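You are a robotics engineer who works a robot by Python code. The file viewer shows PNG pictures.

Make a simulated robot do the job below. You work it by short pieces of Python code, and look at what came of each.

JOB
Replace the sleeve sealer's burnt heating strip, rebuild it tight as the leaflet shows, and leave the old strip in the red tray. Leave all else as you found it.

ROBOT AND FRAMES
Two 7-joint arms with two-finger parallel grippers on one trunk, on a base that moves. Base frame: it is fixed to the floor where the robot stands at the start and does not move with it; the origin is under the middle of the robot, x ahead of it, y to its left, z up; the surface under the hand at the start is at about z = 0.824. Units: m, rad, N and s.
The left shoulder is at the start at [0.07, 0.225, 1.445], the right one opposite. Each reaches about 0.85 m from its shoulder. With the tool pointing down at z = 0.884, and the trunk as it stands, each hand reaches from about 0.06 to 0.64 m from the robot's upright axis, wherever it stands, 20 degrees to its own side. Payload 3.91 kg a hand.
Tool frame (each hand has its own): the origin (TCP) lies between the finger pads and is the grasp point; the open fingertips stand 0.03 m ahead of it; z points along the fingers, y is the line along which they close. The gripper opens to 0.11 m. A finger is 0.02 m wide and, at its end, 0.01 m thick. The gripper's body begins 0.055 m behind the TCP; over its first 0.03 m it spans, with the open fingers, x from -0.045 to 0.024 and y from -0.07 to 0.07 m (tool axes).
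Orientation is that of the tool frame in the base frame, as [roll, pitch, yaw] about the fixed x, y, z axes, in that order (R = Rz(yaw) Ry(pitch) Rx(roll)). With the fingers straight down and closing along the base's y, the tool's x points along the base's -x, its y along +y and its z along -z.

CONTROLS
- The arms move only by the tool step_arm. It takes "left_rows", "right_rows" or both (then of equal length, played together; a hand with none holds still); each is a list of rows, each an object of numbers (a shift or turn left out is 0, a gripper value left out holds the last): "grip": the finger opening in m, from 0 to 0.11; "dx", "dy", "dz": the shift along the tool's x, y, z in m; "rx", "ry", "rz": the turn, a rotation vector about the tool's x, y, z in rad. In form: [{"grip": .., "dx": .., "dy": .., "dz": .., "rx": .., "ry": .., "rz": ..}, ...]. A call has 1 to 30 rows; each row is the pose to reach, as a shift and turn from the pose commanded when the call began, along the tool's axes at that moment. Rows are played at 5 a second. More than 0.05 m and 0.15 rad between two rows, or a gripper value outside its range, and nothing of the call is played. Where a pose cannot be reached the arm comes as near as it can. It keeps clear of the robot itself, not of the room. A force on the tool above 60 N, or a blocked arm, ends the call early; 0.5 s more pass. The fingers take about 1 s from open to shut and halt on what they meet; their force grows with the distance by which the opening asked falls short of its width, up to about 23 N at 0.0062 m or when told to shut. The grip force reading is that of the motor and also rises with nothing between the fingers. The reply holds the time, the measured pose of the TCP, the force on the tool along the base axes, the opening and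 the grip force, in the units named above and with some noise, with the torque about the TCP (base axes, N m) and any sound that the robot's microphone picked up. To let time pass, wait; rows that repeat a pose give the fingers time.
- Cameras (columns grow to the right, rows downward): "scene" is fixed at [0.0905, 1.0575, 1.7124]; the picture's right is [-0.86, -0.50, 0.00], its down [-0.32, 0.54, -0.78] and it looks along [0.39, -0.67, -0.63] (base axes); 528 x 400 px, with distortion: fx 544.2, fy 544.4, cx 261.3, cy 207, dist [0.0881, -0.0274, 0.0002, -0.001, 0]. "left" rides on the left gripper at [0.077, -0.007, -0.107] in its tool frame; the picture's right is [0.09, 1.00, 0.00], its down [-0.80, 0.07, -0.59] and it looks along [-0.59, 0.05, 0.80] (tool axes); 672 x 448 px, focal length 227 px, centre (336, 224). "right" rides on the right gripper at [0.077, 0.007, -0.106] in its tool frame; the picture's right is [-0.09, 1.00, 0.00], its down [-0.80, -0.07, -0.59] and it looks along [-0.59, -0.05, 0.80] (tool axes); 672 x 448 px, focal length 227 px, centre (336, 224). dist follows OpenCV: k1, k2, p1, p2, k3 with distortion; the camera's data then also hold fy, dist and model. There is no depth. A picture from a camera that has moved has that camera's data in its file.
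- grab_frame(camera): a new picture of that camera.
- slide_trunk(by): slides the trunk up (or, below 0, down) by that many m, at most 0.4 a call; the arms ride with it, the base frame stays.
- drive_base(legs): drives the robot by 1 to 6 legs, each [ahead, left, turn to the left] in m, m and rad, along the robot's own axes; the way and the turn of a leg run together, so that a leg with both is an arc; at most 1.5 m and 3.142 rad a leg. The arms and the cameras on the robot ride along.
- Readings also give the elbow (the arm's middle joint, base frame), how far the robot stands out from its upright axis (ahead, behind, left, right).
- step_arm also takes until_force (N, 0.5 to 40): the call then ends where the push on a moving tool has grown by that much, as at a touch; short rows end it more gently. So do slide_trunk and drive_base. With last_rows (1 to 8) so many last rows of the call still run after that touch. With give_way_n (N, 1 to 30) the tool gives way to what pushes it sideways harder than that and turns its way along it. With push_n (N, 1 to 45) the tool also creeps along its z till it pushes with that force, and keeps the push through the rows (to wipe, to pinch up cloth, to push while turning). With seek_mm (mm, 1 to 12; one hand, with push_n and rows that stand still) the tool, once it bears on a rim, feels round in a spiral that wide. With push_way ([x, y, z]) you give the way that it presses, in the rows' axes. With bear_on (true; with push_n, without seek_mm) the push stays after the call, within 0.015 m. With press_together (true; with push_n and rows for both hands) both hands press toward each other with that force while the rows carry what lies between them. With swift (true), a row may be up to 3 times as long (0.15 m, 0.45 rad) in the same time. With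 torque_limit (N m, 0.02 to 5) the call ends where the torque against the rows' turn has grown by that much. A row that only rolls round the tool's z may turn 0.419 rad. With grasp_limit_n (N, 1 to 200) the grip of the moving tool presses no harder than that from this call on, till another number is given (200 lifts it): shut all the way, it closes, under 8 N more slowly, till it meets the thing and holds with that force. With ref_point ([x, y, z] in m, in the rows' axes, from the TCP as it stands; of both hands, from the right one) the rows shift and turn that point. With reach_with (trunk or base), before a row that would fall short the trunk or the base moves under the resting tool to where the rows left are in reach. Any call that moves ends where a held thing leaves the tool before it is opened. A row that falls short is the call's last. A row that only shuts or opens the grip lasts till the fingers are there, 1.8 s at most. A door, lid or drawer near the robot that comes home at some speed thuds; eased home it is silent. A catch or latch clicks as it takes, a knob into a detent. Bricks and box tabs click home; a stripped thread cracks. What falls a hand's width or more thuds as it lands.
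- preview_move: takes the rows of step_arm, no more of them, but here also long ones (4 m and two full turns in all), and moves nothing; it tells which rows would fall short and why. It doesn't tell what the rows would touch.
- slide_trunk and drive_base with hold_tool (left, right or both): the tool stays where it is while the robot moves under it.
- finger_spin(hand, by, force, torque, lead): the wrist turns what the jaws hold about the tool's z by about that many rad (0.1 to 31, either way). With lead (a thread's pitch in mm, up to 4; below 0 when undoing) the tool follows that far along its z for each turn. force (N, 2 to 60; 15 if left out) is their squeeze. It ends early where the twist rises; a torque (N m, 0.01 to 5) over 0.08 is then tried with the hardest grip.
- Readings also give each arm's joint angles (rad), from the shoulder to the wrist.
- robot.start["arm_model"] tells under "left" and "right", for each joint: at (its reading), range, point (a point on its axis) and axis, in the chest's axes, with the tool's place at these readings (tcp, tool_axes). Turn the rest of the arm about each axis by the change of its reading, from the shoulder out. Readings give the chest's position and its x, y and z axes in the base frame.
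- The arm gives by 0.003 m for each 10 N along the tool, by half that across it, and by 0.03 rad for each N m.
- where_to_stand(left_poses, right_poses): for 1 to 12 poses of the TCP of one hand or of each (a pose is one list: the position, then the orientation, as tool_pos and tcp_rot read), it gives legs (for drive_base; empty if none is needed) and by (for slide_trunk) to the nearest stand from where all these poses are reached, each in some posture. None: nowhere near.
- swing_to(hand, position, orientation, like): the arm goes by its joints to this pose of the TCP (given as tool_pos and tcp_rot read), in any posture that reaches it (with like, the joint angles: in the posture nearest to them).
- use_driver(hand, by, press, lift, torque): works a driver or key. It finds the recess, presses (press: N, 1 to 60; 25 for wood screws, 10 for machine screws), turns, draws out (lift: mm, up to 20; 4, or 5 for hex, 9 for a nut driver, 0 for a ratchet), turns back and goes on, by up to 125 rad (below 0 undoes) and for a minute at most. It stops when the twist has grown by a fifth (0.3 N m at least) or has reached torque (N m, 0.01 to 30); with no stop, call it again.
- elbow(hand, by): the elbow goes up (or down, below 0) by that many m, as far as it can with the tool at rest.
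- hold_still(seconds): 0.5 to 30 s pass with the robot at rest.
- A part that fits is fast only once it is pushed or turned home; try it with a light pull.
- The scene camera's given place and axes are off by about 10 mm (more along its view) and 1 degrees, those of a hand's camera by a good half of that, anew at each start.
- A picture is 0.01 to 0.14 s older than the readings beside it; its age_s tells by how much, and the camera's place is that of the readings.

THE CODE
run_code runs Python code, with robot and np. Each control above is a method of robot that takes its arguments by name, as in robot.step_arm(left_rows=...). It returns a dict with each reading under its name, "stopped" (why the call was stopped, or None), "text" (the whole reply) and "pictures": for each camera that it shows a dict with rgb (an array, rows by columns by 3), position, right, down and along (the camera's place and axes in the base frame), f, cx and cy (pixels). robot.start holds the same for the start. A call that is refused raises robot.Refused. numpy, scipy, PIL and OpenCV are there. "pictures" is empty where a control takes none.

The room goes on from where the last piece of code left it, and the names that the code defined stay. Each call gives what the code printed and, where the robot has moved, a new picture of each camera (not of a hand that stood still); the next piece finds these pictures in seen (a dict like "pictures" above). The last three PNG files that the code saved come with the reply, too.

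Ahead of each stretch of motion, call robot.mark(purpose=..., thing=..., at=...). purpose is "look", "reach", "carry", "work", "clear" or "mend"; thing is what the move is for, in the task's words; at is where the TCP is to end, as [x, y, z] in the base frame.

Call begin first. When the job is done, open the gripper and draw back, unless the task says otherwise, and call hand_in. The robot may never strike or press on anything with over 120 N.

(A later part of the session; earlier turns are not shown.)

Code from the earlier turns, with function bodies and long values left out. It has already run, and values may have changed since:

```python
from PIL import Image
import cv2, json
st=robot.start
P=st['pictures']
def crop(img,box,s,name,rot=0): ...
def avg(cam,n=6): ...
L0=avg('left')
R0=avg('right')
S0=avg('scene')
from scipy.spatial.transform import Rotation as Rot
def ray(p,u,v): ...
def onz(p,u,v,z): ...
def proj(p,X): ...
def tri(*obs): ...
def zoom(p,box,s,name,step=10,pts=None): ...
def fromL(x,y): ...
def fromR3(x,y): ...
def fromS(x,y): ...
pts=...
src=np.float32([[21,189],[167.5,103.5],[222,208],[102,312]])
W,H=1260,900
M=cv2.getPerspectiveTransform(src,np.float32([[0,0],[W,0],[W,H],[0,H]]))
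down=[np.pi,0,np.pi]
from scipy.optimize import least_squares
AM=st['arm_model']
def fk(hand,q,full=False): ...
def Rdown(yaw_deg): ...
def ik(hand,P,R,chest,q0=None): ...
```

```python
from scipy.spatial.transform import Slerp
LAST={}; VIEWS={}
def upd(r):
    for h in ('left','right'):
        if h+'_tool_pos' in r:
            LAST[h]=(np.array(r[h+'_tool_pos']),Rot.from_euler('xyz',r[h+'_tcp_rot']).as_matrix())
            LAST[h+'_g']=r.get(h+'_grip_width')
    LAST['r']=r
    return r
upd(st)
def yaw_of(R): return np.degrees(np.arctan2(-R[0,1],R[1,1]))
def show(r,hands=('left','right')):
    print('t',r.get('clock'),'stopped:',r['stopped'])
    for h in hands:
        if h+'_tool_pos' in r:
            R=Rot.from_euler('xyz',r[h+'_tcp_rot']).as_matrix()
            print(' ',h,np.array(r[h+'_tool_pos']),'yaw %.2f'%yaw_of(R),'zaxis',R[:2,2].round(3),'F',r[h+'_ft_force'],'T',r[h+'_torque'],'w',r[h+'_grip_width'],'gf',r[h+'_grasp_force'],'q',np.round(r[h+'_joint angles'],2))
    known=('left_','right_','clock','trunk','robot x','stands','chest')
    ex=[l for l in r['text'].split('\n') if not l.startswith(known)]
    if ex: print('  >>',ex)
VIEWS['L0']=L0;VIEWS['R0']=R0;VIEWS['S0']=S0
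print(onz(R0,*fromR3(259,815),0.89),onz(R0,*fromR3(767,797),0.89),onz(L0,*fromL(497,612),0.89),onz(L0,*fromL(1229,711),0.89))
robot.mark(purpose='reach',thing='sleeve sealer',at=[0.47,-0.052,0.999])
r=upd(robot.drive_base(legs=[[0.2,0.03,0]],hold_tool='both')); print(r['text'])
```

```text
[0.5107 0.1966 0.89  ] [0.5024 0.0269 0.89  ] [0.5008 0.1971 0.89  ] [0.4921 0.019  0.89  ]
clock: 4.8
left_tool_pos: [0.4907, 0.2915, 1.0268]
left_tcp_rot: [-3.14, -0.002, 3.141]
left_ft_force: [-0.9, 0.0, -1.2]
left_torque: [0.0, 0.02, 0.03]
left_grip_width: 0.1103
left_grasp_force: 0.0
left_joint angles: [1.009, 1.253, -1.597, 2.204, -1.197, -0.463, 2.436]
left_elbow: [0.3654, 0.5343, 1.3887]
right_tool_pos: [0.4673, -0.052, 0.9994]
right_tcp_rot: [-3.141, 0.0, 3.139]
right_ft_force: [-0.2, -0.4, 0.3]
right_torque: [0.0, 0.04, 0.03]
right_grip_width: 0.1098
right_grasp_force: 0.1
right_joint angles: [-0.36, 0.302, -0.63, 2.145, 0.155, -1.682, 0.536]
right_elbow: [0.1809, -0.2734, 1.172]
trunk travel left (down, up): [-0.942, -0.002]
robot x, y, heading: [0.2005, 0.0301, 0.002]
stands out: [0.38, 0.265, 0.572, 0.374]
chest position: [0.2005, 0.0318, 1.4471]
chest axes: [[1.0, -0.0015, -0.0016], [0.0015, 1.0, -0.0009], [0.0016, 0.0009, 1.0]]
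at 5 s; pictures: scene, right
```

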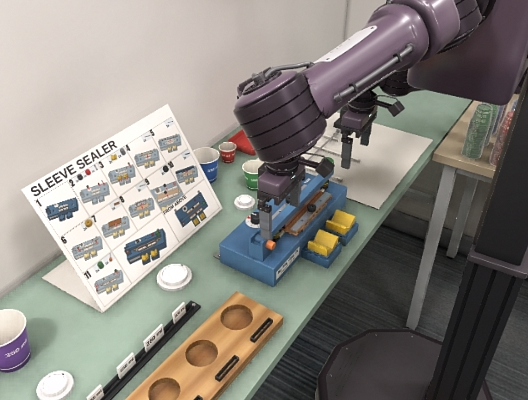

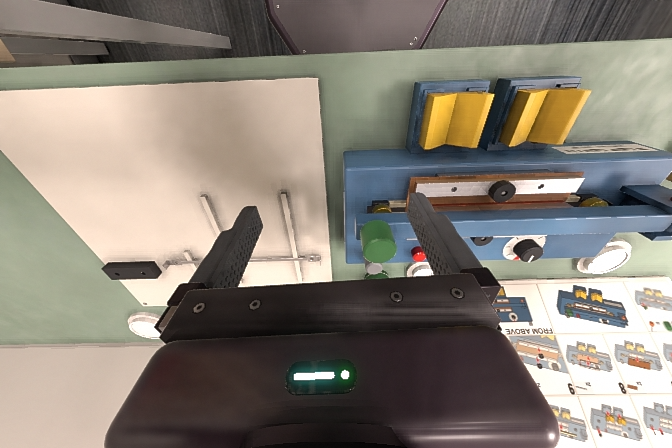

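```python
CMD={h:(LAST[h][0].copy(),Rdown(0)) for h in ('left','right')}
GR={'left':0.11,'right':0.11}
def _poly(P0,R0_,g0,wps,blend):
    Ps=[np.array(P0,float)]+[np.array(w[0],float) for w in wps]
    Rs=[R0_]; gs=[g0]
    for w in wps:
        Rs.append(w[1] if len(w)>1 and w[1] is not None else Rs[-1]); gs.append(w[2] if len(w)>2 and w[2] is not None else gs[-1])
    rv=[Rot.from_matrix(R@R0_.T).as_rotvec() for R in Rs]
    X=np.array([np.r_[p,v*0.3,g] for p,v,g in zip(Ps,rv,gs)])
    pts=[X[0]]
    for i in range(1,len(X)-1):
        a,b,c=X[i-1],X[i],X[i+1]; la=np.linalg.norm((a-b)[:3]); lc=np.linalg.norm((c-b)[:3])
        d=min(blend,0.5*la,0.5*lc)
        if d<1e-5: pts.append(b); continue
        p=b+(a-b)*d/la; q=b+(c-b)*d/lc
        for t in np.linspace(0,1,9): pts.append((1-t)**2*p+2*t*(1-t)*b+t*t*q)
    pts.append(X[-1]); pts=np.array(pts)
    ds=np.maximum(np.linalg.norm(np.diff(pts[:,:3],axis=0),axis=1),np.linalg.norm(np.diff(pts[:,3:6],axis=0),axis=1))+1e-9
    return pts,np.r_[0,np.cumsum(ds)]
def _ease(n,lin=False):
    if lin or n<3: return np.arange(1,n+1)/n
    k=min(3,n//2); v=np.ones(n)
    for i in range(k): v[i]=min(v[i],(i+1)/(k+1)); v[-1-i]=min(v[-1-i],(i+0.7)/(k+1))
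    return np.cumsum(v)/v.sum()
def plan(left=None,right=None,step=0.035,blend=0.03,lin=False,hold=0,nmin=1):
    pl={}
    for h,w in (('left',left),('right',right)):
        if w is not None: pl[h]=_poly(*CMD[h],GR[h],w,blend)
    L=max(s[-1] for _,s in pl.values())
    n=nmin
    while np.max(np.diff(np.r_[0,_ease(n,lin)]))*L>step*1.0001: n+=1
    assert n+hold<=30,('too long',n)
    out={};end={}
    for h,(pts,s) in pl.items():
        P0,R0_=CMD[h]; rows=[]; usegrip=np.ptp(pts[:,6])>1e-6
        for f in list(_ease(n,lin))+[1]*hold:
            x=np.array([np.interp(f*s[-1],s,pts[:,j]) for j in range(7)])
            d=R0_.T@(x[:3]-P0); rv=R0_.T@(x[3:6]/0.3)
            row=dict(zip(('dx','dy','dz','rx','ry','rz'),[float(v) for v in np.r_[d,rv]]))
            if usegrip: row['grip']=float(np.clip(x[6],0,0.11))
            rows.append(row)
        out[h+'_rows']=rows; x=pts[-1]
        end[h]=(x[:3].copy(),Rot.from_rotvec(x[3:6]/0.3).as_matrix()@R0_,x[6])
    return out,end
def preview(**k):
    rows,_=plan(**k); print(robot.preview_move(**rows)['text'])
def move(left=None,right=None,step=0.035,blend=0.03,lin=False,hold=0,nmin=1,quiet=False,**kw):
    rows,end=plan(left,right,step,blend,lin,hold,nmin)
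    r=upd(robot.step_arm(**rows,**kw))
    for h,(P,R,g) in end.items():
        GR[h]=g
        if r['stopped'] or 'push_n' in kw or 'give_way_n' in kw: CMD[h]=(LAST[h][0].copy(),LAST[h][1].copy())
        else: CMD[h]=(P,R)
    if not quiet:
        show(r,list(end))
        for h,(P,R,g) in end.items(): print('   err mm',((LAST[h][0]-P)*1000).round(1),'deg',np.degrees(Rot.from_matrix(LAST[h][1]@R.T).as_rotvec()).round(2))
    return r
def snap(name,cam,n=4):
    p=avg(cam,n); 
    if cam!='scene': p['tool']=(LAST[cam][0].copy(),LAST[cam][1].copy()); p['grip']=LAST[cam+'_g']
    p['cam']=cam; VIEWS[name]=p; return p
L0['tool']=(np.array(st['left_tool_pos']),Rot.from_euler('xyz',st['left_tcp_rot']).as_matrix());L0['cam']='left'
R0['tool']=(np.array(st['right_tool_pos']),Rot.from_euler('xyz',st['right_tcp_rot']).as_matrix());R0['cam']='right'
SY=-2.8
k=dict(right=[([0.537,0.125,0.99],Rdown(90+SY),0.05)],left=[([0.512,0.291,0.975],Rdown(SY),0.045)])
preview(**k)
```

```text
right hand would fall short: row 8, 9, 10, 11, 12, 13, 14, 15, 16, 17 (row 8: the arm would meet the robot's body; short by 0.01 m and 0.087 rad; another posture of the arm reaches the last pose; with reach_with the robot looks for a place from which the rows are in reach)
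at 5 s; pictures: scene
```

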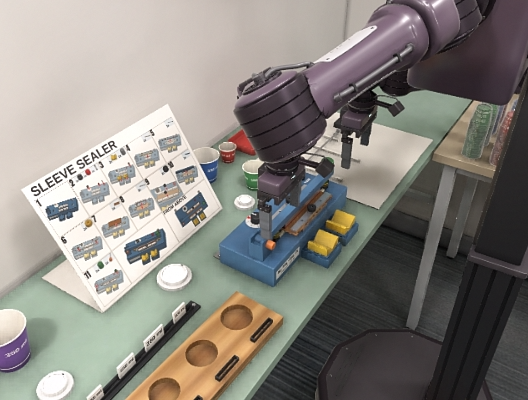

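```python
ch=np.array(LAST['r']['chest position'])
q0=np.array(LAST['r']['right_joint angles'])
for seed in ([1.15,0.59,-1.87,1.83,-1.13,-0.47,1.19],[0.8,0.5,-1.4,1.8,-1.1,-0.9,0.8],[0.4,0.3,-1.1,1.8,-0.9,-1.3,0.3]):
    q,e,er=ik('right',np.array([0.537,0.125,1.0]),Rdown(90+SY),ch,seed); print(q.round(2),e,er, fk('right',q,True)[2][3]+ch)
    for t in np.linspace(0,1,7):
        p,R=fk('right',q0+(q-q0)*t); print('    ',(p+ch).round(3),R[:,2].round(2),round(yaw_of(R)))
preview(right=[([0.537,0.125,0.99],Rdown(90+SY),0.05)])
preview(right=[([0.537,0.125,0.99],Rdown(0),0.05)])
preview(right=[([0.537,0.125,0.99],Rdown(-90+SY),0.05)])
preview(right=[([0.537,0.08,0.99],Rdown(90+SY),0.05)])
```

```text
[ 1.16 -0.07 -1.75  1.39 -1.35 -0.38  1.5 ] 0.00034725082846880914 3.2478271561990734e-06 [ 0.5366 -0.1549  1.3251]
     [ 0.464 -0.053  1.001] [ 0.  0. -1.] 0
     [0.526 0.055 1.024] [ 0.26  0.18 -0.95] 15
     [0.543 0.16  1.056] [ 0.35  0.4  -0.85] 35
     [0.52  0.234 1.069] [ 0.28  0.56 -0.78] 55
     [0.489 0.254 1.05 ] [ 0.12  0.56 -0.82] 73
     [0.489 0.213 1.014] [ 0.    0.36 -0.93] 85
     [0.537 0.125 1.   ] [ 0.  0. -1.] 87
[ 1.08 -0.05 -1.65  1.37 -1.42 -0.47  1.46] 0.0005655461437055012 7.121807686712751e-06 [ 0.5273 -0.1587  1.3052]
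     [ 0.464 -0.053  1.001] [ 0.  0. -1.] 0
     [0.523 0.047 1.018] [ 0.24  0.16 -0.96] 15
     [0.542 0.145 1.044] [ 0.34  0.36 -0.87] 34
     [0.526 0.216 1.055] [ 0.28  0.51 -0.82] 53
     [0.501 0.238 1.04 ] [ 0.13  0.51 -0.85] 71
     [0.499 0.205 1.01 ] [ 0.02  0.33 -0.94] 83
     [0.537 0.125 1.   ] [ 0.  0. -1.] 87
[ 0.06 -0.22 -0.62  1.52 -0.83 -1.76 -0.05] 0.0003539979254482912 4.3416867779259485e-06 [ 0.2999 -0.1176  1.1589]
     [ 0.464 -0.053  1.001] [ 0.  0. -1.] 0
     [ 0.479 -0.027  0.99 ] [-0.01 -0.01 -1.  ] 13
     [0.494 0.001 0.984] [-0.02 -0.01 -1.  ] 27
     [0.508 0.03  0.982] [-0.02 -0.01 -1.  ] 41
     [0.519 0.061 0.984] [-0.02 -0.01 -1.  ] 56
     [0.529 0.093 0.99 ] [-0.01 -0.01 -1.  ] 71
     [0.537 0.125 1.   ] [ 0.  0. -1.] 87
right hand would fall short: row 8, 9, 10, 11, 12, 13, 14, 15, 16, 17 (row 8: the arm would meet the robot's body; short by 0.01 m and 0.087 rad; another posture of the arm reaches the last pose; with reach_with the robot looks for a place from which the rows are in reach)
every row is in reach
every row is in reach
right hand would fall short: row 8, 9, 10, 11, 12, 13, 14, 15, 16, 17 (row 8: the arm would meet the robot's body; short by 0.011 m and 0.105 rad; another posture of the arm reaches the last pose; with reach_with the robot looks for a place from which the rows are in reach)
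at 5 s; pictures: scene
```

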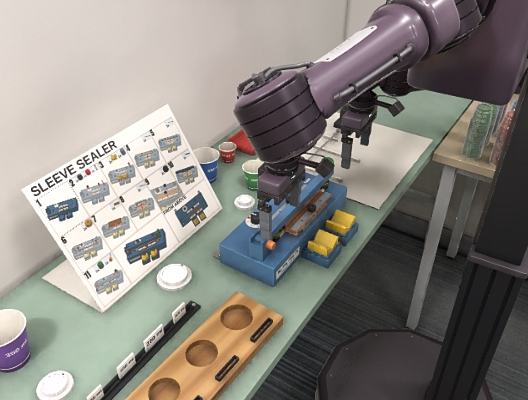

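```python
k=dict(right=[([0.535,0.075,0.995],Rdown(-90+SY),0.05)],left=[([0.508,0.291,0.975],Rdown(SY),0.045)])
rows,_=plan(**k); t=robot.preview_move(**rows)['text']; print(t)
if 'every row' in t:
    robot.mark(purpose='reach',thing='hinge pin and sealer arm',at=[0.508,0.291,0.975])
    r=move(**k)
    L1=snap('L1','left');R1=snap('R1','right')
    zoom(L1,(180,60,480,300),4,'c1.png',20); zoom(R1,(150,0,520,300),3.5,'c2.png',20)
```

```text
every row is in reach
t 10.4 stopped: None
  left [0.5068 0.2915 0.975 ] yaw -2.67 zaxis [-0.003 -0.003] F [0.2, 0.6, 0.3] T [-0.01, 0.02, -0.01] w 0.0448 gf 0.1 q [ 0.93  1.16 -1.63  2.03 -1.06 -0.5   2.28]
  right [0.5346 0.0738 0.9961] yaw -92.80 zaxis [-0.005 -0.007] F [0.2, -0.3, 0.1] T [0.01, 0.01, 0.02] w 0.0495 gf 0.0 q [ 0.13  0.05 -1.03  1.7   0.73 -1.77  1.92]
  >> ["left joints allow a turn about the tool's z of: [5.411, -0.698]", "right joints allow a turn about the tool's z of: [1.571, -2.094]"]
   err mm [-1.2  0.5  0. ] deg [-0.2   0.18  0.13]
   err mm [-0.4 -1.2  1.1] deg [-0.39  0.28  0.  ]
at 10 s; pictures: scene, right, left, c1.png, c2.png
```

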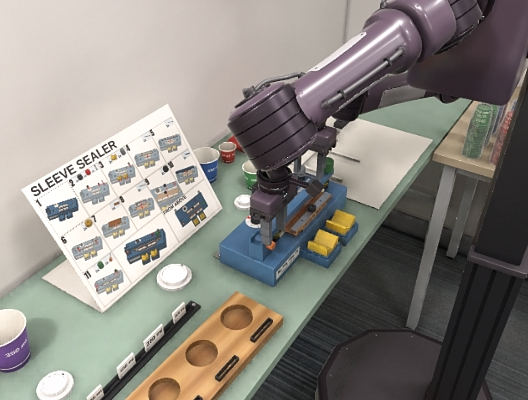

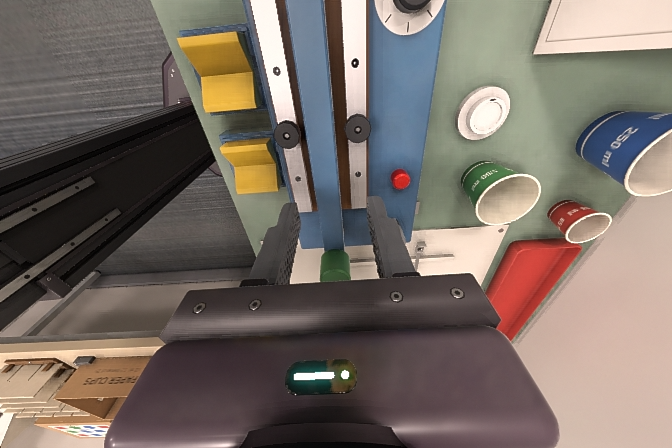

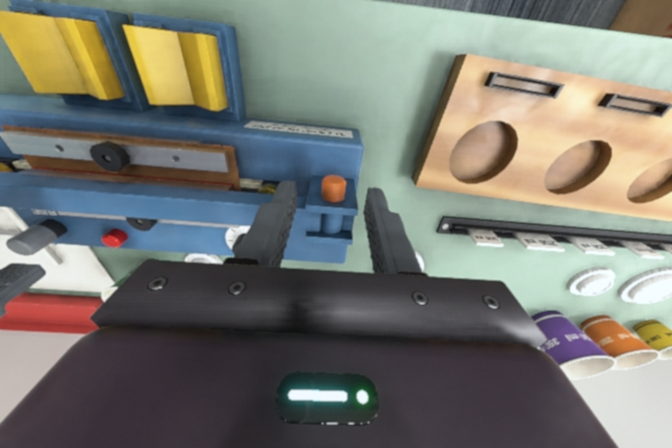

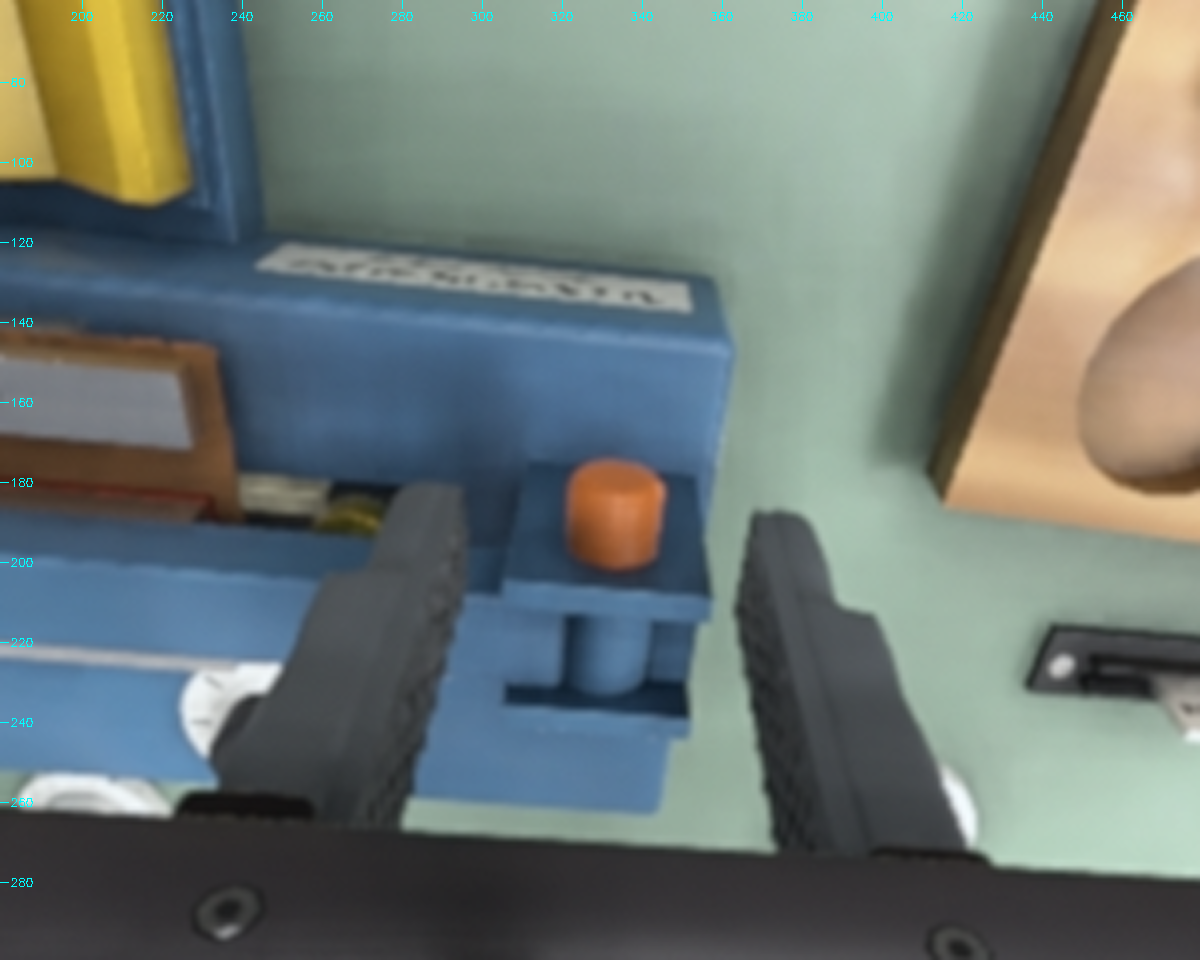

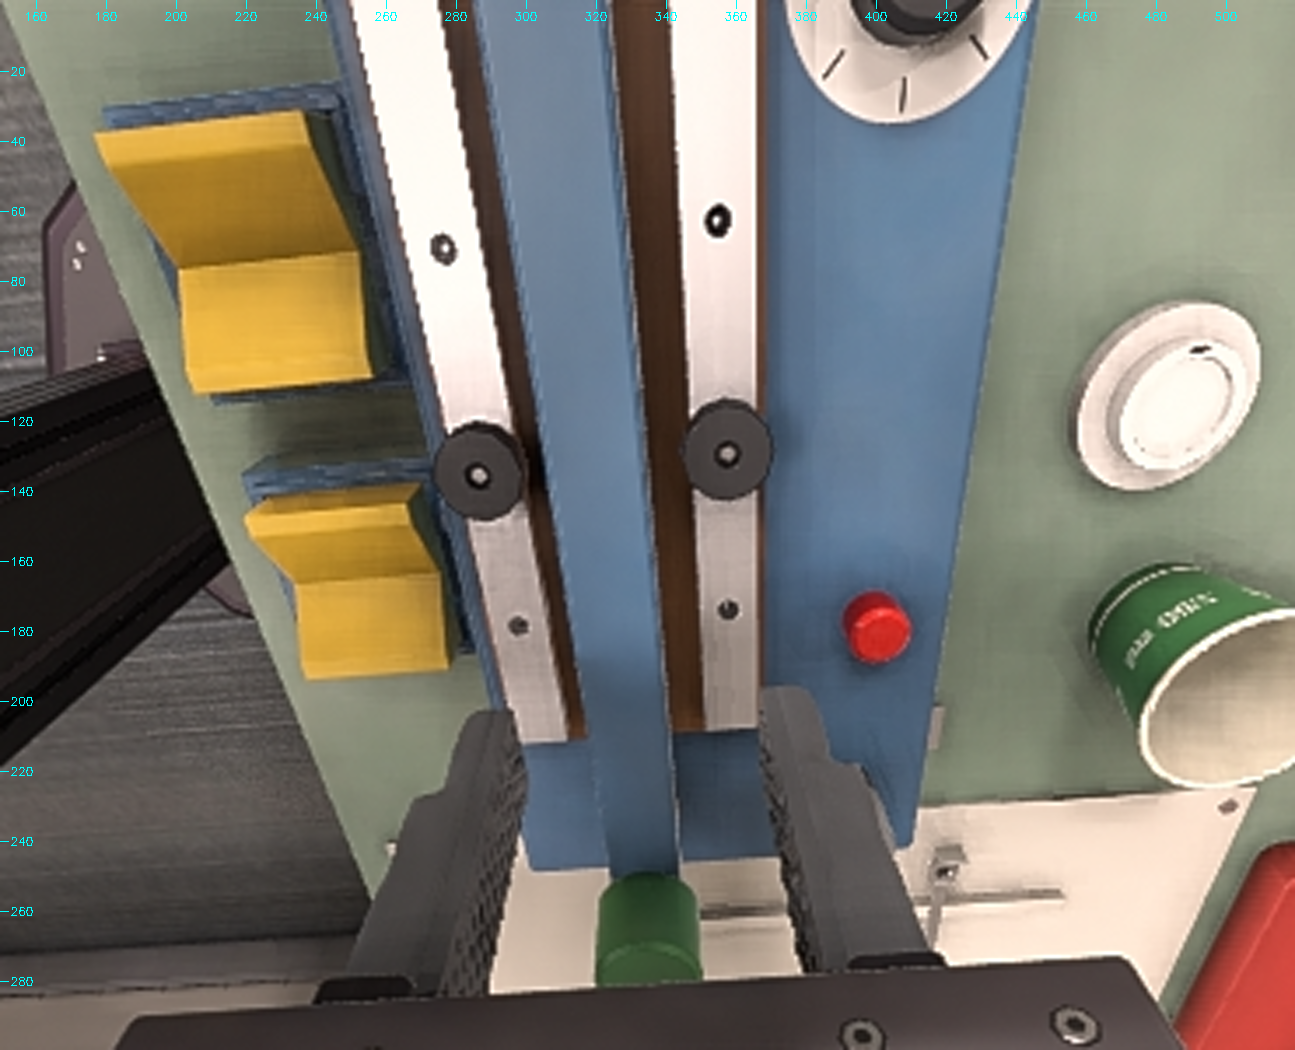

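```python
def montage(items,name,half=10,s=8,cols=7):
    tiles=[]
    for lab,vn,(u,v) in items:
        img=VIEWS[vn]['rgb']; n=2*half*s
        M=np.array([[1/s,0,u-(n/2-0.5)/s],[0,1/s,v-(n/2-0.5)/s]])
        t=cv2.warpAffine(img,M,(n,n),flags=cv2.INTER_CUBIC|cv2.WARP_INVERSE_MAP)
        t=np.ascontiguousarray(t); c=n//2
        for a,b in (((c-14,c),(c-4,c)),((c+4,c),(c+14,c)),((c,c-14),(c,c-4)),((c,c+4),(c,c+14))): cv2.line(t,a,b,(255,0,255),1)
        cv2.putText(t,f'{vn} {lab}',(2,12),0,.42,(0,255,255),1); cv2.rectangle(t,(0,0),(n-1,n-1),(0,0,0),1)
        tiles.append(t)
    while len(tiles)%cols: tiles.append(np.zeros_like(tiles[0]))
    Image.fromarray(np.vstack([np.hstack(tiles[i:i+cols]) for i in range(0,len(tiles),cols)])).save(name)
def Z(box,s): return lambda x,y:(box[0]+x/s-.5,box[1]+y/s-.5)
z1=Z((150,0),3.5); zl=Z((180,60),4)
OBS={}
def ob(n,**k):
    OBS.setdefault(n,{}).update(k)
ob('FN',L0=fromL(873,612),R0=fromR3(500,769),R1=z1(479,475),L1=(107,156))
ob('RN',L0=fromL(801,400),R0=fromR3(566,630),R1=z1(728,453))
ob('FHL',L0=fromL(658,600),R0=fromR3(389,789),R1=z1(443,248),L1=(176.5,158.5))
ob('FHR',L0=fromL(1038,652),R0=fromR3(651,780),R1=z1(518,625),L1=(58.5,148))
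ob('red',L0=fromL(919,328),R0=fromR3(758,576),R1=z1(877,632),L1=(110.5,240.5))
ob('bFL',L0=fromL(497,612),R0=fromR3(259,815),L1=zl(184,372))
ob('bFL2',L0=fromL(495,549),R0=fromR3(288,772),L1=zl(193,448))
ob('bFR',L0=fromL(1229,711),R0=fromR3(767,797),L1=(2,131))
ob('y1a',L0=fromL(795,1026),R1=z1(194,392))
ob('y1b',R0=fromR3(237,1080),R1=z1(94,133))
ob('y2a',L0=fromL(1222,1095),R1=z1(304,679))
ob('y2b',R0=fromR3(531,1072),R1=z1(244,516))
ob('matscrew',R0=(143.5,303),R1=z1(1228,805))
ob('stripH',R0=(310.5,258),R1=z1(944,871))
ob('fuse',L0=fromL(1222,320),R0=fromR3(894,543),L1=(17,247))
ob('rack',L0=(433,78),L1=(458,54.5))
ob('rack2',L0=(399,180),L1=zl(946,505))
ob('chk',L0=fromL(88,402),L1=zl(711,615))
ob('chk2',L0=fromL(244,422),L1=zl(503,600))
items=[(n,v,uv) for n,d in OBS.items() for v,uv in d.items()]
montage(items,'c1.png',cols=8)
G={'s1':{'L0':(156.5,284),'R0':(199,308)},'s2':{'L0':(237,288),'R0':(254.5,304.5)},'s3':{'L0':(420,298),'R0':(396,297)},'s4':{'L0':(491,302),'R0':(458,293)},
'tipA':{'L0':(245,178),'R0':(256,206.5),'L1':zl(462,487),'R1':z1(512,711)},'tipB':{'L0':(417,192),'R0':(411,194.5),'L1':zl(754,513),'R1':z1(762,688)},
'tipA2':{'L0':(247,203),'R0':(262.5,226),'L1':zl(467,580),'R1':z1(527,775)},'tipB2':{'L0':(409.5,215),'R0':(407,212),'L1':zl(737,608),'R1':z1(760,752)}}
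montage([(n,v,uv) for n,d in G.items() for v,uv in d.items()],'c2.png',half=14,s=6,cols=8)
```

```text
at 10 s; pictures: c1.png, c2.png
```

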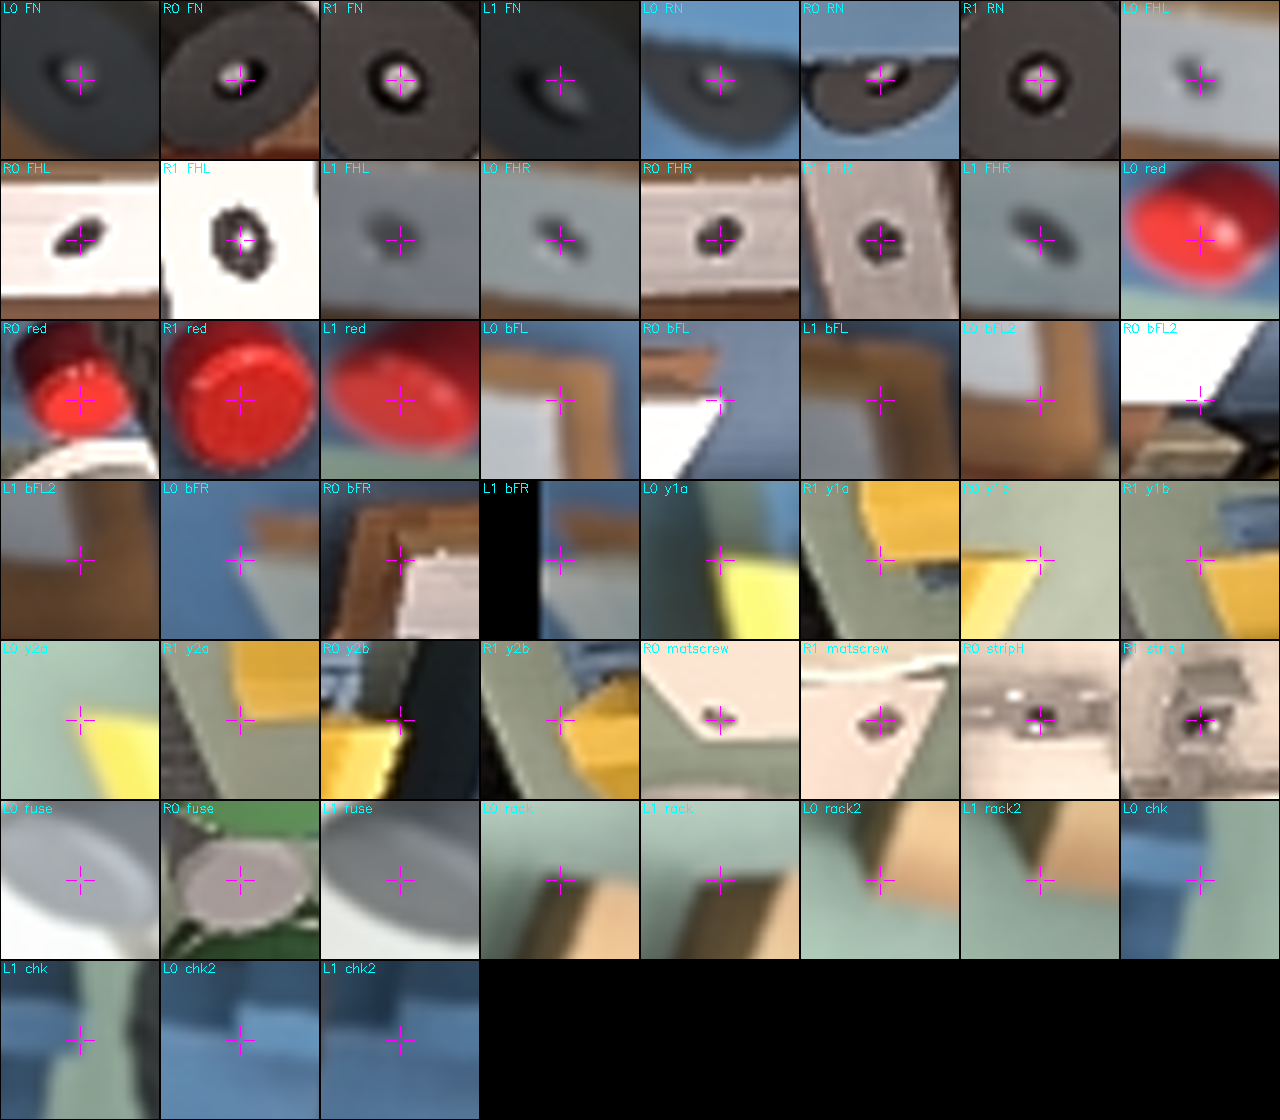

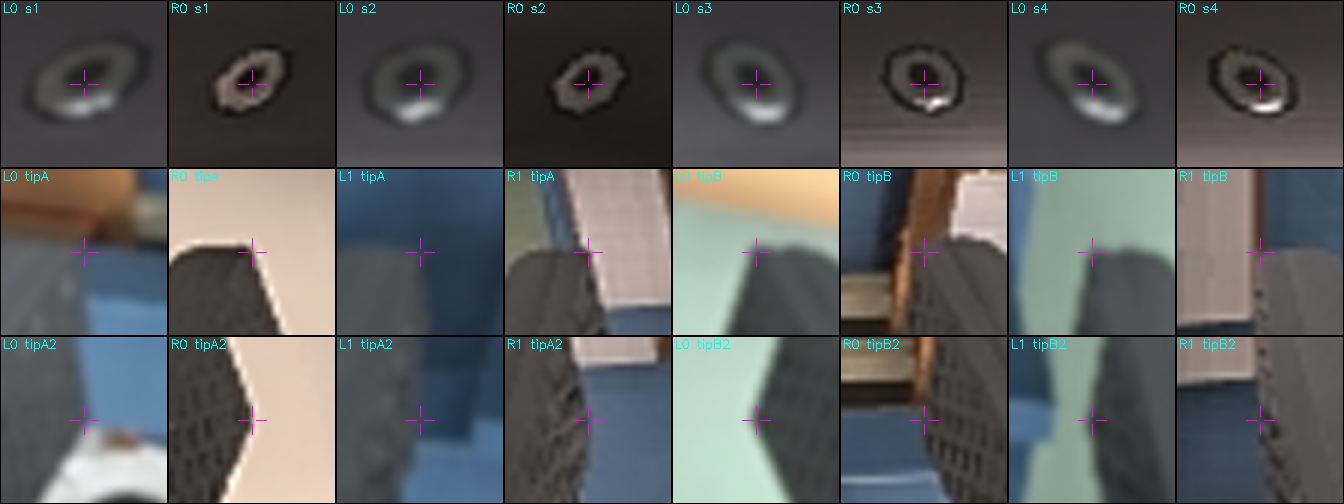

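```python
def adj(n,v,dx,dy,s=8,D=None):
    D=OBS if D is None else D
    u,w=D[n][v]; D[n][v]=(u+dx/s,w+dy/s)
for a in [('FN','L0',-3,-2),('FN','L1',-3,10),('FHL','L0',-1,-3),('FHL','R0',-1,-2),('FHL','R1',1,3),('FHL','L1',-6,-2),('FHR','R0',-1,-3),('FHR','R1',1,2),('FHR','L1',3,-4),('red','L0',-12,0),('red','R0',2,2),('red','L1',3,3),('bFL','L0',-3,-4),('bFL','R0',5,0),('bFL','L1',-14,-2),('bFL2','L0',0,-3),('bFL2','R0',10,2),('bFL2','L1',-1,3),('bFR','L0',-6,-10),('bFR','R0',6,-3),('y1a','L0',-5,-3),('y1a','R1',0,4),('y1b','R0',0,-6),('y2a','L0',-8,-12),('y2a','R1',-3,4),('y2b','R0',9,7),('y2b','R1',-3,0),('matscrew','R0',-3,0),('matscrew','R1',0,4),('chk','L0',5,4),('chk','L1',0,10),('chk2','L0',-2,-8),('chk2','L1',0,-12),('rack2','L0',-3,3),('rack2','L1',-7,-3),('rack','L0',-8,0),('rack','L1',-10,-2)]: adj(*a)
del OBS['bFR']['L1']; del OBS['fuse']
for a in [('s1','L0',3,-5),('s2','L0',-3,-4),('s3','L0',-2,-3),('s4','L0',-3,-4),('s1','R0',-1,-2),('s2','R0',0,-2),('s3','R0',0,-4),('s4','R0',-5,-3),('tipA','R0',-2,-6),('tipA','R1',0,-2),('tipB','L0',-2,-7),('tipB','R0',3,-12),('tipB','L1',-2,-2),('tipB','R1',1,-3),('tipA','L1',-2,-4),('tipA','L0',-6,-6)]: adj(*a,s=6,D=G)
L0['grip']=st['left_grip_width'];R0['grip']=st['right_grip_width']
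CAL={'left':np.zeros(6),'right':np.zeros(6),'scene':np.zeros(6)}
DV={}
def cal(p,c=None,dv=None):
    if isinstance(p,str): dv=DV.get(p) if dv is None else dv; p=VIEWS[p]
    c=CAL[p['cam']] if c is None else c
    if dv is not None: c=c+dv
    A=np.stack([p['right'],p['down'],p['along']],1)
    U,_,Vt=np.linalg.svd(A); A=U@Vt
    B=A@Rot.from_rotvec(c[3:]).as_matrix()
    q=dict(p); q['position']=np.array(p['position'])+A@c[:3]; q['right'],q['down'],q['along']=B.T
    return q
S0['cam']='scene'
# camera in tool frame (nominal), from start pictures
NOM={}
for h,p in (('left',P['left']),('right',P['right'])):
    tp=np.array(st[h+'_tool_pos']);tR=Rot.from_euler('xyz',st[h+'_tcp_rot']).as_matrix()
    NOM[h]=dict(position=tR.T@(p['position']-tp),right=tR.T@p['right'],down=tR.T@p['down'],along=tR.T@p['along'],f=p['f'],cx=p['cx'],cy=p['cy'],cam=h); print(NOM[h])
def BA(verbose=True,extra=None):
    global PT,GP
    names=[n for n in OBS if len(OBS[n])>=2]
    vs=sorted({v for n in names for v in OBS[n] if VIEWS[v]['cam']!='scene'})
    X0=np.array([tri(*[(cal(v),*uv) for v,uv in OBS[n].items()])[0] for n in names])
    g0=np.array([0.024,-0.06,0.045,0.025,0.01,0.03,0.0])
    x0=np.r_[CAL['left'],CAL['right'],CAL['scene'],g0,np.zeros(6*len(vs)),X0.ravel()]
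    def unpack(x):
        return {'left':x[:6],'right':x[6:12],'scene':x[12:18]},x[18:25],dict(zip(vs,x[25:25+6*len(vs)].reshape(-1,6))),dict(zip(names,x[25+6*len(vs):].reshape(-1,3)))
    def f(x,lab=False):
        C,g,dv,X=unpack(x); res=[];labs=[]
        cams={v:cal(VIEWS[v],C[VIEWS[v]['cam']],dv.get(v)) for v in {v for n in names for v in OBS[n]}}
        for n in names:
            for v,uv in OBS[n].items(): res+=list((proj(cams[v],X[n])-uv)/0.5); labs.append((n,v))
        tc={h:cal(NOM[h],C[h]) for h in ('left','right')}
        for n,d in G.items():
            for v,uv in d.items():
                w=VIEWS[v]['grip']/2+g[6]
                T={'s1':(g[0],-g[2],g[1]),'s2':(g[0],-g[3],g[1]),'s3':(g[0],g[3],g[1]),'s4':(g[0],g[2],g[1]),'tipA':(g[4],-w,g[5]),'tipB':(g[4],w,g[5]),'tipA2':(-g[4],-w,g[5]),'tipB2':(-g[4],w,g[5])}[n]
                res+=list((proj(tc[VIEWS[v]['cam']],T)-uv)/(0.6 if n[0]=='s' else 2.0 if n[-1]=='2' else 1.0)); labs.append((n,v))
        if lab: return labs,np.array(res).reshape(-1,2)
        for h in C: res+=list(C[h][:3]/0.01)+list(C[h][3:]/0.015)
        for v in vs: res+=list(dv[v][:3]/0.0004)+list(dv[v][3:]/0.0015)
        res+=[(g[5]-0.03)/0.001,g[6]/0.001,(g[4]-0.01)/0.002]
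        if extra: res+=list(extra(X))
        return np.array(res)
    s=least_squares(f,x0,loss='soft_l1',f_scale=1.5,x_scale=0.001)
    C,g,dv,X=unpack(s.x); CAL.update({k:v.copy() for k,v in C.items()}); DV.update(dv); PT=X; GP=g
    sd=np.sqrt(np.diag(np.linalg.pinv(s.jac.T@s.jac)))
    labs,res=f(s.x,True)
    if verbose:
        for h in C: print(h,(C[h][:3]*1000).round(1),np.degrees(C[h][3:]).round(2))
        print('sd',(sd[:12]*1000).round(1)); print('g',g,'rms',np.sqrt((res**2).mean()))
        print('big',[(l,r.round(1)) for l,r in zip(labs,res) if np.abs(r).max()>2.5])
        for n in names: print(n,X[n],(unpack(sd)[3][n]*1000).round(1))
BA()
```

```text
{'position': array([ 0.0763, -0.0071, -0.1058]), 'right': array([ 0.0884,  0.996 , -0.0024]), 'down': array([-0.8018,  0.0697, -0.5935]), 'along': array([-0.5909,  0.0543,  0.8048]), 'f': 226.6, 'cx': 336.0, 'cy': 224.0, 'cam': 'left'}
{'position': array([ 0.0773,  0.0061, -0.1048]), 'right': array([-0.0873,  0.9962,  0.0003]), 'down': array([-0.8027, -0.0702, -0.5924]), 'along': array([-0.59  , -0.0521,  0.8057]), 'f': 226.6, 'cx': 336.0, 'cy': 224.0, 'cam': 'right'}
left [4.6 1.  1.3] [ 0.51 -0.34  0.07]
right [  2.   -5.1 -15.9] [0.49 0.3  0.3 ]
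scene [-0. -0. -0.] [-0.  0. -0.]
sd [0.3 1.  1.4 4.9 2.7 1.8 0.5 1.1 1.5 5.1 2.7 2.1]
g [ 0.0264 -0.0683  0.0432  0.0237  0.0092  0.03    0.0016] rms 12.3145874786748
big [(('matscrew', 'R0'), array([   0.6, -146.6]))]
FN [0.4999 0.117  0.9113] [0.6 0.6 1.5]
RN [0.5603 0.1132 0.9102] [0.6 0.6 1.7]
FHL [0.5025 0.1619 0.8996] [0.6 0.6 1.6]
FHR [0.4973 0.0718 0.9003] [0.6 0.6 1.5]
red [0.6015 0.051  0.8928] [0.8 0.8 1.8]
bFL [0.4964 0.2029 0.8992] [0.6 0.5 1.6]
bFL2 [0.513  0.202  0.8997] [0.7 0.6 1.6]
bFR [0.4867 0.0318 0.8997] [0.7 0.7 1.6]
y1a [0.4176 0.1386 0.8696] [0.7 0.8 1.9]
y1b [0.4207 0.1947 0.8688] [0.8 0.8 1.6]
y2a [0.4124 0.0496 0.8705] [0.8 1.2 2. ]
y2b [0.416  0.1053 0.8694] [0.7 0.7 1.7]
matscrew [-0.3059  1.121   2.1543] [40.8 54.5 44.9]
stripH [ 0.6509 -0.1098  0.8312] [1.5 1.4 2.9]
rack [0.4245 0.3964 0.8341] [1.  3.8 9.7]
rack2 [0.5433 0.3852 0.8477] [ 8.3  6.7 18. ]
chk [0.5291 0.3118 0.9344] [5.2 1.2 8.5]
chk2 [0.5282 0.271  0.929 ] [4.9 1.2 8.3]
at 10 s; pictures: none, as the robot has not moved
```

```python
del OBS['matscrew']
BA()
zoom(VIEWS['L0'],(295,155,360,230),12,'c1.png',5); zoom(VIEWS['L1'],(290,165,365,250),12,'c2.png',5); zoom(VIEWS['R0'],(540,165,672,245),9,'c3.png',10)
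```

```text
left [4.3 1.4 1.5] [ 0.65 -0.3   0.06]
right [  2.9  -5.5 -16.6] [0.34 0.05 0.22]
scene [0. 0. 0.] [ 0.  0. -0.]
sd [0.3 1.  1.4 4.9 2.7 1.8 0.5 1.1 1.4 5.2 2.6 2.1]
g [ 0.0231 -0.066   0.0459  0.0252  0.0092  0.03    0.0016] rms 0.43855072844485576
big []
FN [0.4999 0.117  0.9113] [0.5 0.6 1.5]
RN [0.5603 0.1133 0.9102] [0.6 0.6 1.6]
FHL [0.5025 0.1619 0.8996] [0.6 0.5 1.5]
FHR [0.4973 0.0719 0.9004] [0.5 0.6 1.5]
red [0.6015 0.0511 0.8927] [0.7 0.7 1.8]
bFL [0.4964 0.2027 0.899 ] [0.6 0.5 1.6]
bFL2 [0.5129 0.2018 0.8996] [0.6 0.5 1.6]
bFR [0.4866 0.032  0.8999] [0.6 0.6 1.6]
y1a [0.4175 0.1386 0.8701] [0.7 0.8 1.8]
y1b [0.4206 0.1949 0.8682] [0.8 0.8 1.6]
y2a [0.4124 0.0498 0.8711] [0.7 1.2 2. ]
y2b [0.4158 0.1051 0.8696] [0.7 0.7 1.6]
stripH [ 0.6507 -0.11    0.8319] [1.4 1.3 2.8]
rack [0.4242 0.3963 0.8341] [1.  3.8 9.7]
rack2 [0.5431 0.3852 0.8474] [ 8.3  6.7 18.1]
chk [0.5289 0.3117 0.9345] [5.2 1.2 8.5]
chk2 [0.528  0.271  0.9291] [4.9 1.1 8.3]
at 10 s; pictures: c1.png, c2.png, c3.png
```

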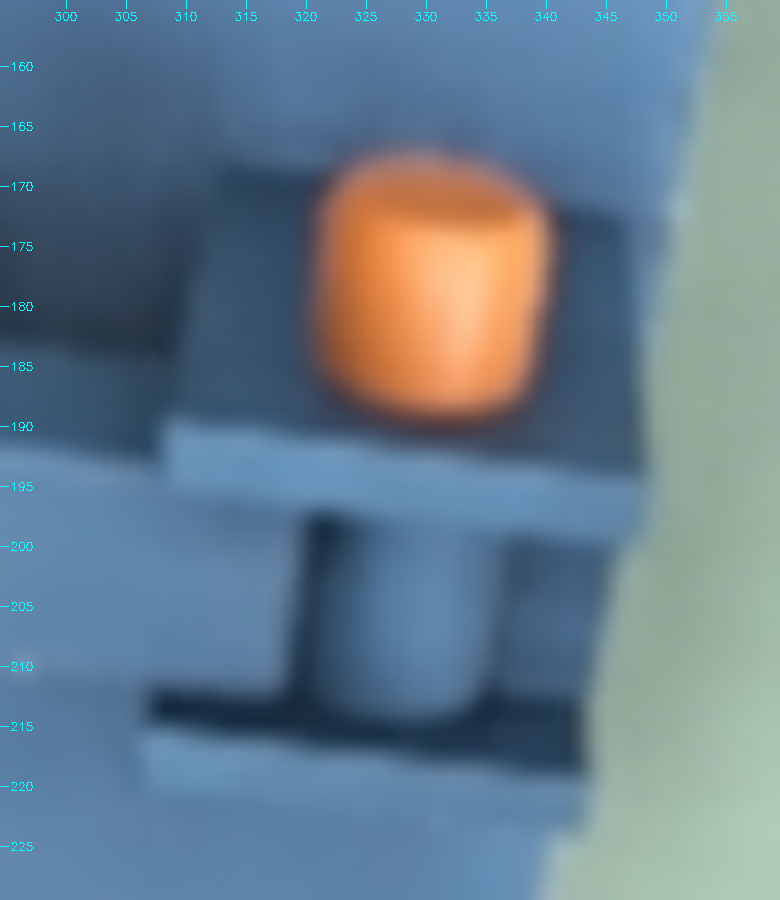

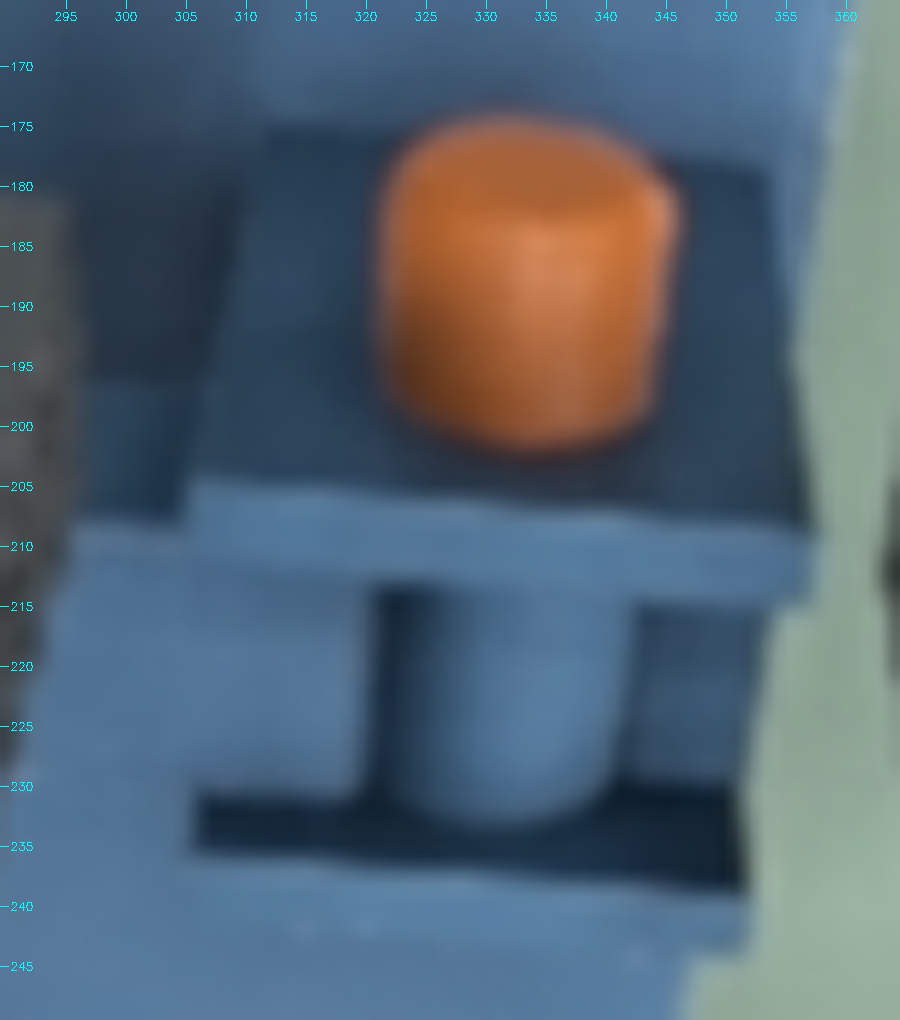

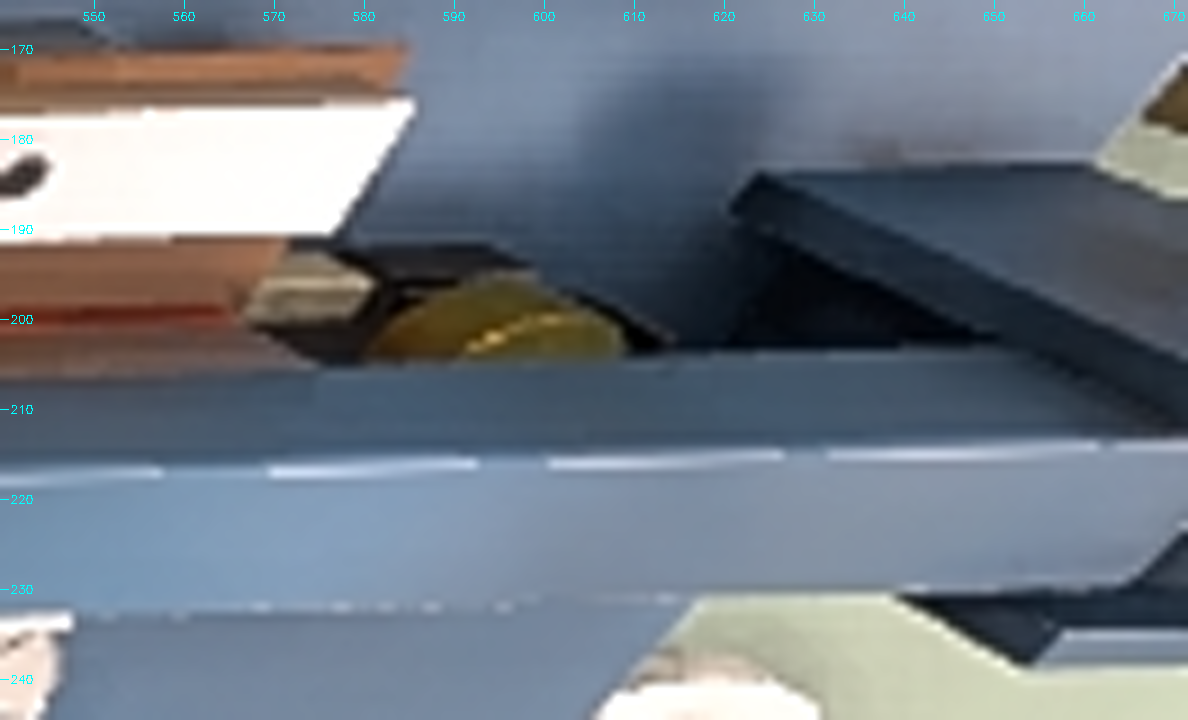

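```python
SY=-3.3
C0=np.array([0.5301,0.1151,0]); RS=Rot.from_euler('z',SY,degrees=True).as_matrix()
def W(u,v,z): return C0+RS@np.array([u,v,z])
def Sf(X): return RS.T@(np.array(X)-C0)
def onu(p,uv,u0):
    o,d=ray(p,*uv); o=Sf(o); d=RS.T@d; return o+d*(u0-o[0])/d[0]
def onv(p,uv,v0):
    o,d=ray(p,*uv); o=Sf(o); d=RS.T@d; return o+d*(v0-o[1])/d[1]
def oz(vn,uv,z): return Sf(onz(cal(vn),*uv,z))
def sym(vn,a,b):
    from scipy.optimize import brentq
    z=brentq(lambda z:oz(vn,a,z)[0]+oz(vn,b,z)[0],0.8,1.0); return oz(vn,a,z),oz(vn,b,z)
for n in PT: print(n,Sf(PT[n]))
print('cheek L1',sym('L1',(305,204.3),(305.3,241)),sym('L1',(357.5,208.5),(351.8,244)))
print('cheek L0',sym('L0',(308,189.3),(306.5,220.3)),sym('L0',(348.3,194.3),(343.3,223.8)))
print('arm L1',sym('L1',(300,208.3),(300,230.5)),'L0',sym('L0',(298,192.3),(298,211.2)),'R0',sym('R0',(560,216.8),(560,232.7)))
print('barrel',[(z,oz('L1',(320.3,220),z),oz('L1',(341.8,221.5),z)) for z in (0.915,0.92,0.925)])
for z in (0.91,0.915,0.92,0.925):
    print(z,'front',oz('L1',(333.7,178.3),z),oz('L0',(330.8,170.3),z),'sides',oz('L1',(321.2,188),z),oz('L1',(345,190),z), 'rear',oz('L1',(332.5,196.5),z))
print('base', tri((cal('L1'),312,175),(cal('R0'),624,183.7)), Sf(tri((cal('L1'),312,175),(cal('R0'),624,183.7))[0]))
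for z in (0.92,0.925,0.93): print(z,oz('R1',z1(497,100),z),oz('R1',z1(615,100),z),oz('R1',z1(600,800),z),oz('R1',z1(674,800),z))
g=tri((cal('R0'),*fromR3(876,594)),(cal('R1'),*z1(648,975)));print('knob top',Sf(g[0]),g[1])
```

```text
FN [-0.0303  0.0001  0.9113]
RN [ 0.0303 -0.0001  0.9102]
FHL [-0.0302  0.0451  0.8996]
FHR [-0.0303 -0.045   0.9004]
red [ 0.075  -0.0598  0.8927]
bFL [-0.0387  0.0855  0.899 ]
bFL2 [-0.0222  0.0856  0.8996]
bFR [-0.0386 -0.0855  0.8999]
y1a [-0.1138  0.017   0.8701]
y1b [-0.1139  0.0733  0.8682]
y2a [-0.1138 -0.072   0.8711]
y2b [-0.1135 -0.0165  0.8696]
stripH [ 0.1333 -0.2178  0.8319]
rack [-0.1219  0.2747  0.8341]
rack2 [-0.0026  0.2704  0.8474]
chk [-0.0125  0.1962  0.9345]
chk2 [-0.0111  0.1555  0.9291]
cheek L1 (array([-0.018 ,  0.1558,  0.935 ]), array([0.018 , 0.1566, 0.935 ])) (array([-0.0179,  0.1958,  0.9344]), array([0.0179, 0.1963, 0.9344]))
cheek L0 (array([-0.0183,  0.1554,  0.9353]), array([0.0183, 0.1564, 0.9353])) (array([-0.018 ,  0.195 ,  0.9342]), array([0.018 , 0.1959, 0.9342]))
arm L1 (array([-0.011 ,  0.1514,  0.9302]), array([0.011 , 0.1515, 0.9302])) L0 (array([-0.0112,  0.1455,  0.9307]), array([0.0112, 0.1465, 0.9307])) R0 (array([-0.0101,  0.0509,  0.9298]), array([0.0101, 0.0618, 0.9298]))
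barrel [(0.915, array([0.0092, 0.1676, 0.915 ]), array([0.0089, 0.1869, 0.915 ])), (0.92, array([0.0057, 0.1677, 0.92  ]), array([0.0054, 0.1865, 0.92  ])), (0.925, array([0.0022, 0.1678, 0.925 ]), array([0.0019, 0.186 , 0.925 ]))]
0.91 front [-0.0298  0.1761  0.91  ] [-0.0303  0.1755  0.91  ] sides [-0.0201  0.1664  0.91  ] [-0.0202  0.1865  0.91  ] rear [-0.013   0.1766  0.91  ]
0.915 front [-0.0321  0.176   0.915 ] [-0.0323  0.1754  0.915 ] sides [-0.0226  0.1666  0.915 ] [-0.0227  0.1861  0.915 ] rear [-0.0157  0.1764  0.915 ]
0.92 front [-0.0344  0.1758  0.92  ] [-0.0344  0.1752  0.92  ] sides [-0.0252  0.1667  0.92  ] [-0.0253  0.1857  0.92  ] rear [-0.0185  0.1763  0.92  ]
0.925 front [-0.0366  0.1757  0.925 ] [-0.0364  0.1751  0.925 ] sides [-0.0277  0.1669  0.925 ] [-0.0278  0.1852  0.925 ] rear [-0.0212  0.1761  0.925 ]
base (array([0.521 , 0.272 , 0.8808]), [0.2, 0.2]) [-0.0181  0.1561  0.8808]
0.92 [-0.0107  0.0669  0.92  ] [0.0107 0.0651 0.92  ] [-0.0117 -0.0947  0.92  ] [ 0.0107 -0.0966  0.92  ]
0.925 [-0.01    0.0665  0.925 ] [0.0109 0.0647 0.925 ] [-0.0109 -0.0909  0.925 ] [ 0.0109 -0.0927  0.925 ]
0.93 [-0.0093  0.066   0.93  ] [0.011  0.0644 0.93  ] [-0.0102 -0.0871  0.93  ] [ 0.011  -0.0888  0.93  ]
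knob top [ 0.0001 -0.1296  0.9591] [0.0, 0.0]
at 10 s; pictures: none, as the robot has not moved
```

```python
RL=Rdown(SY); RR=Rdown(-90+SY)
tgt=W(-0.031,0.176,0.930)
robot.mark(purpose='reach',thing='hinge pin',at=tgt.tolist())
r=move(left=[(W(-0.031,0.176,0.962),RL,0.036),(tgt,RL,0.032)],step=0.015,blend=0.008)
print(Sf(LAST['left'][0]))
L2=snap('L2','left'); zoom(L2,(270,130,400,260),8,'c1.png',10)
```

```text
t 12.1 stopped: None
  left [0.5077 0.2926 0.9298] yaw -3.24 zaxis [-0.001 -0.002] F [0.3, 0.2, 0.3] T [0.0, -0.02, -0.01] w 0.0318 gf 0.0 q [ 0.86  1.09 -1.66  1.9  -0.93 -0.52  2.16]
  >> ["left joints allow a turn about the tool's z of: [5.411, -0.873]"]
   err mm [-1.6  0.  -0.2] deg [-0.09  0.06  0.06]
[-0.0326  0.1759  0.9298]
at 12 s; pictures: scene, left, c1.png
```

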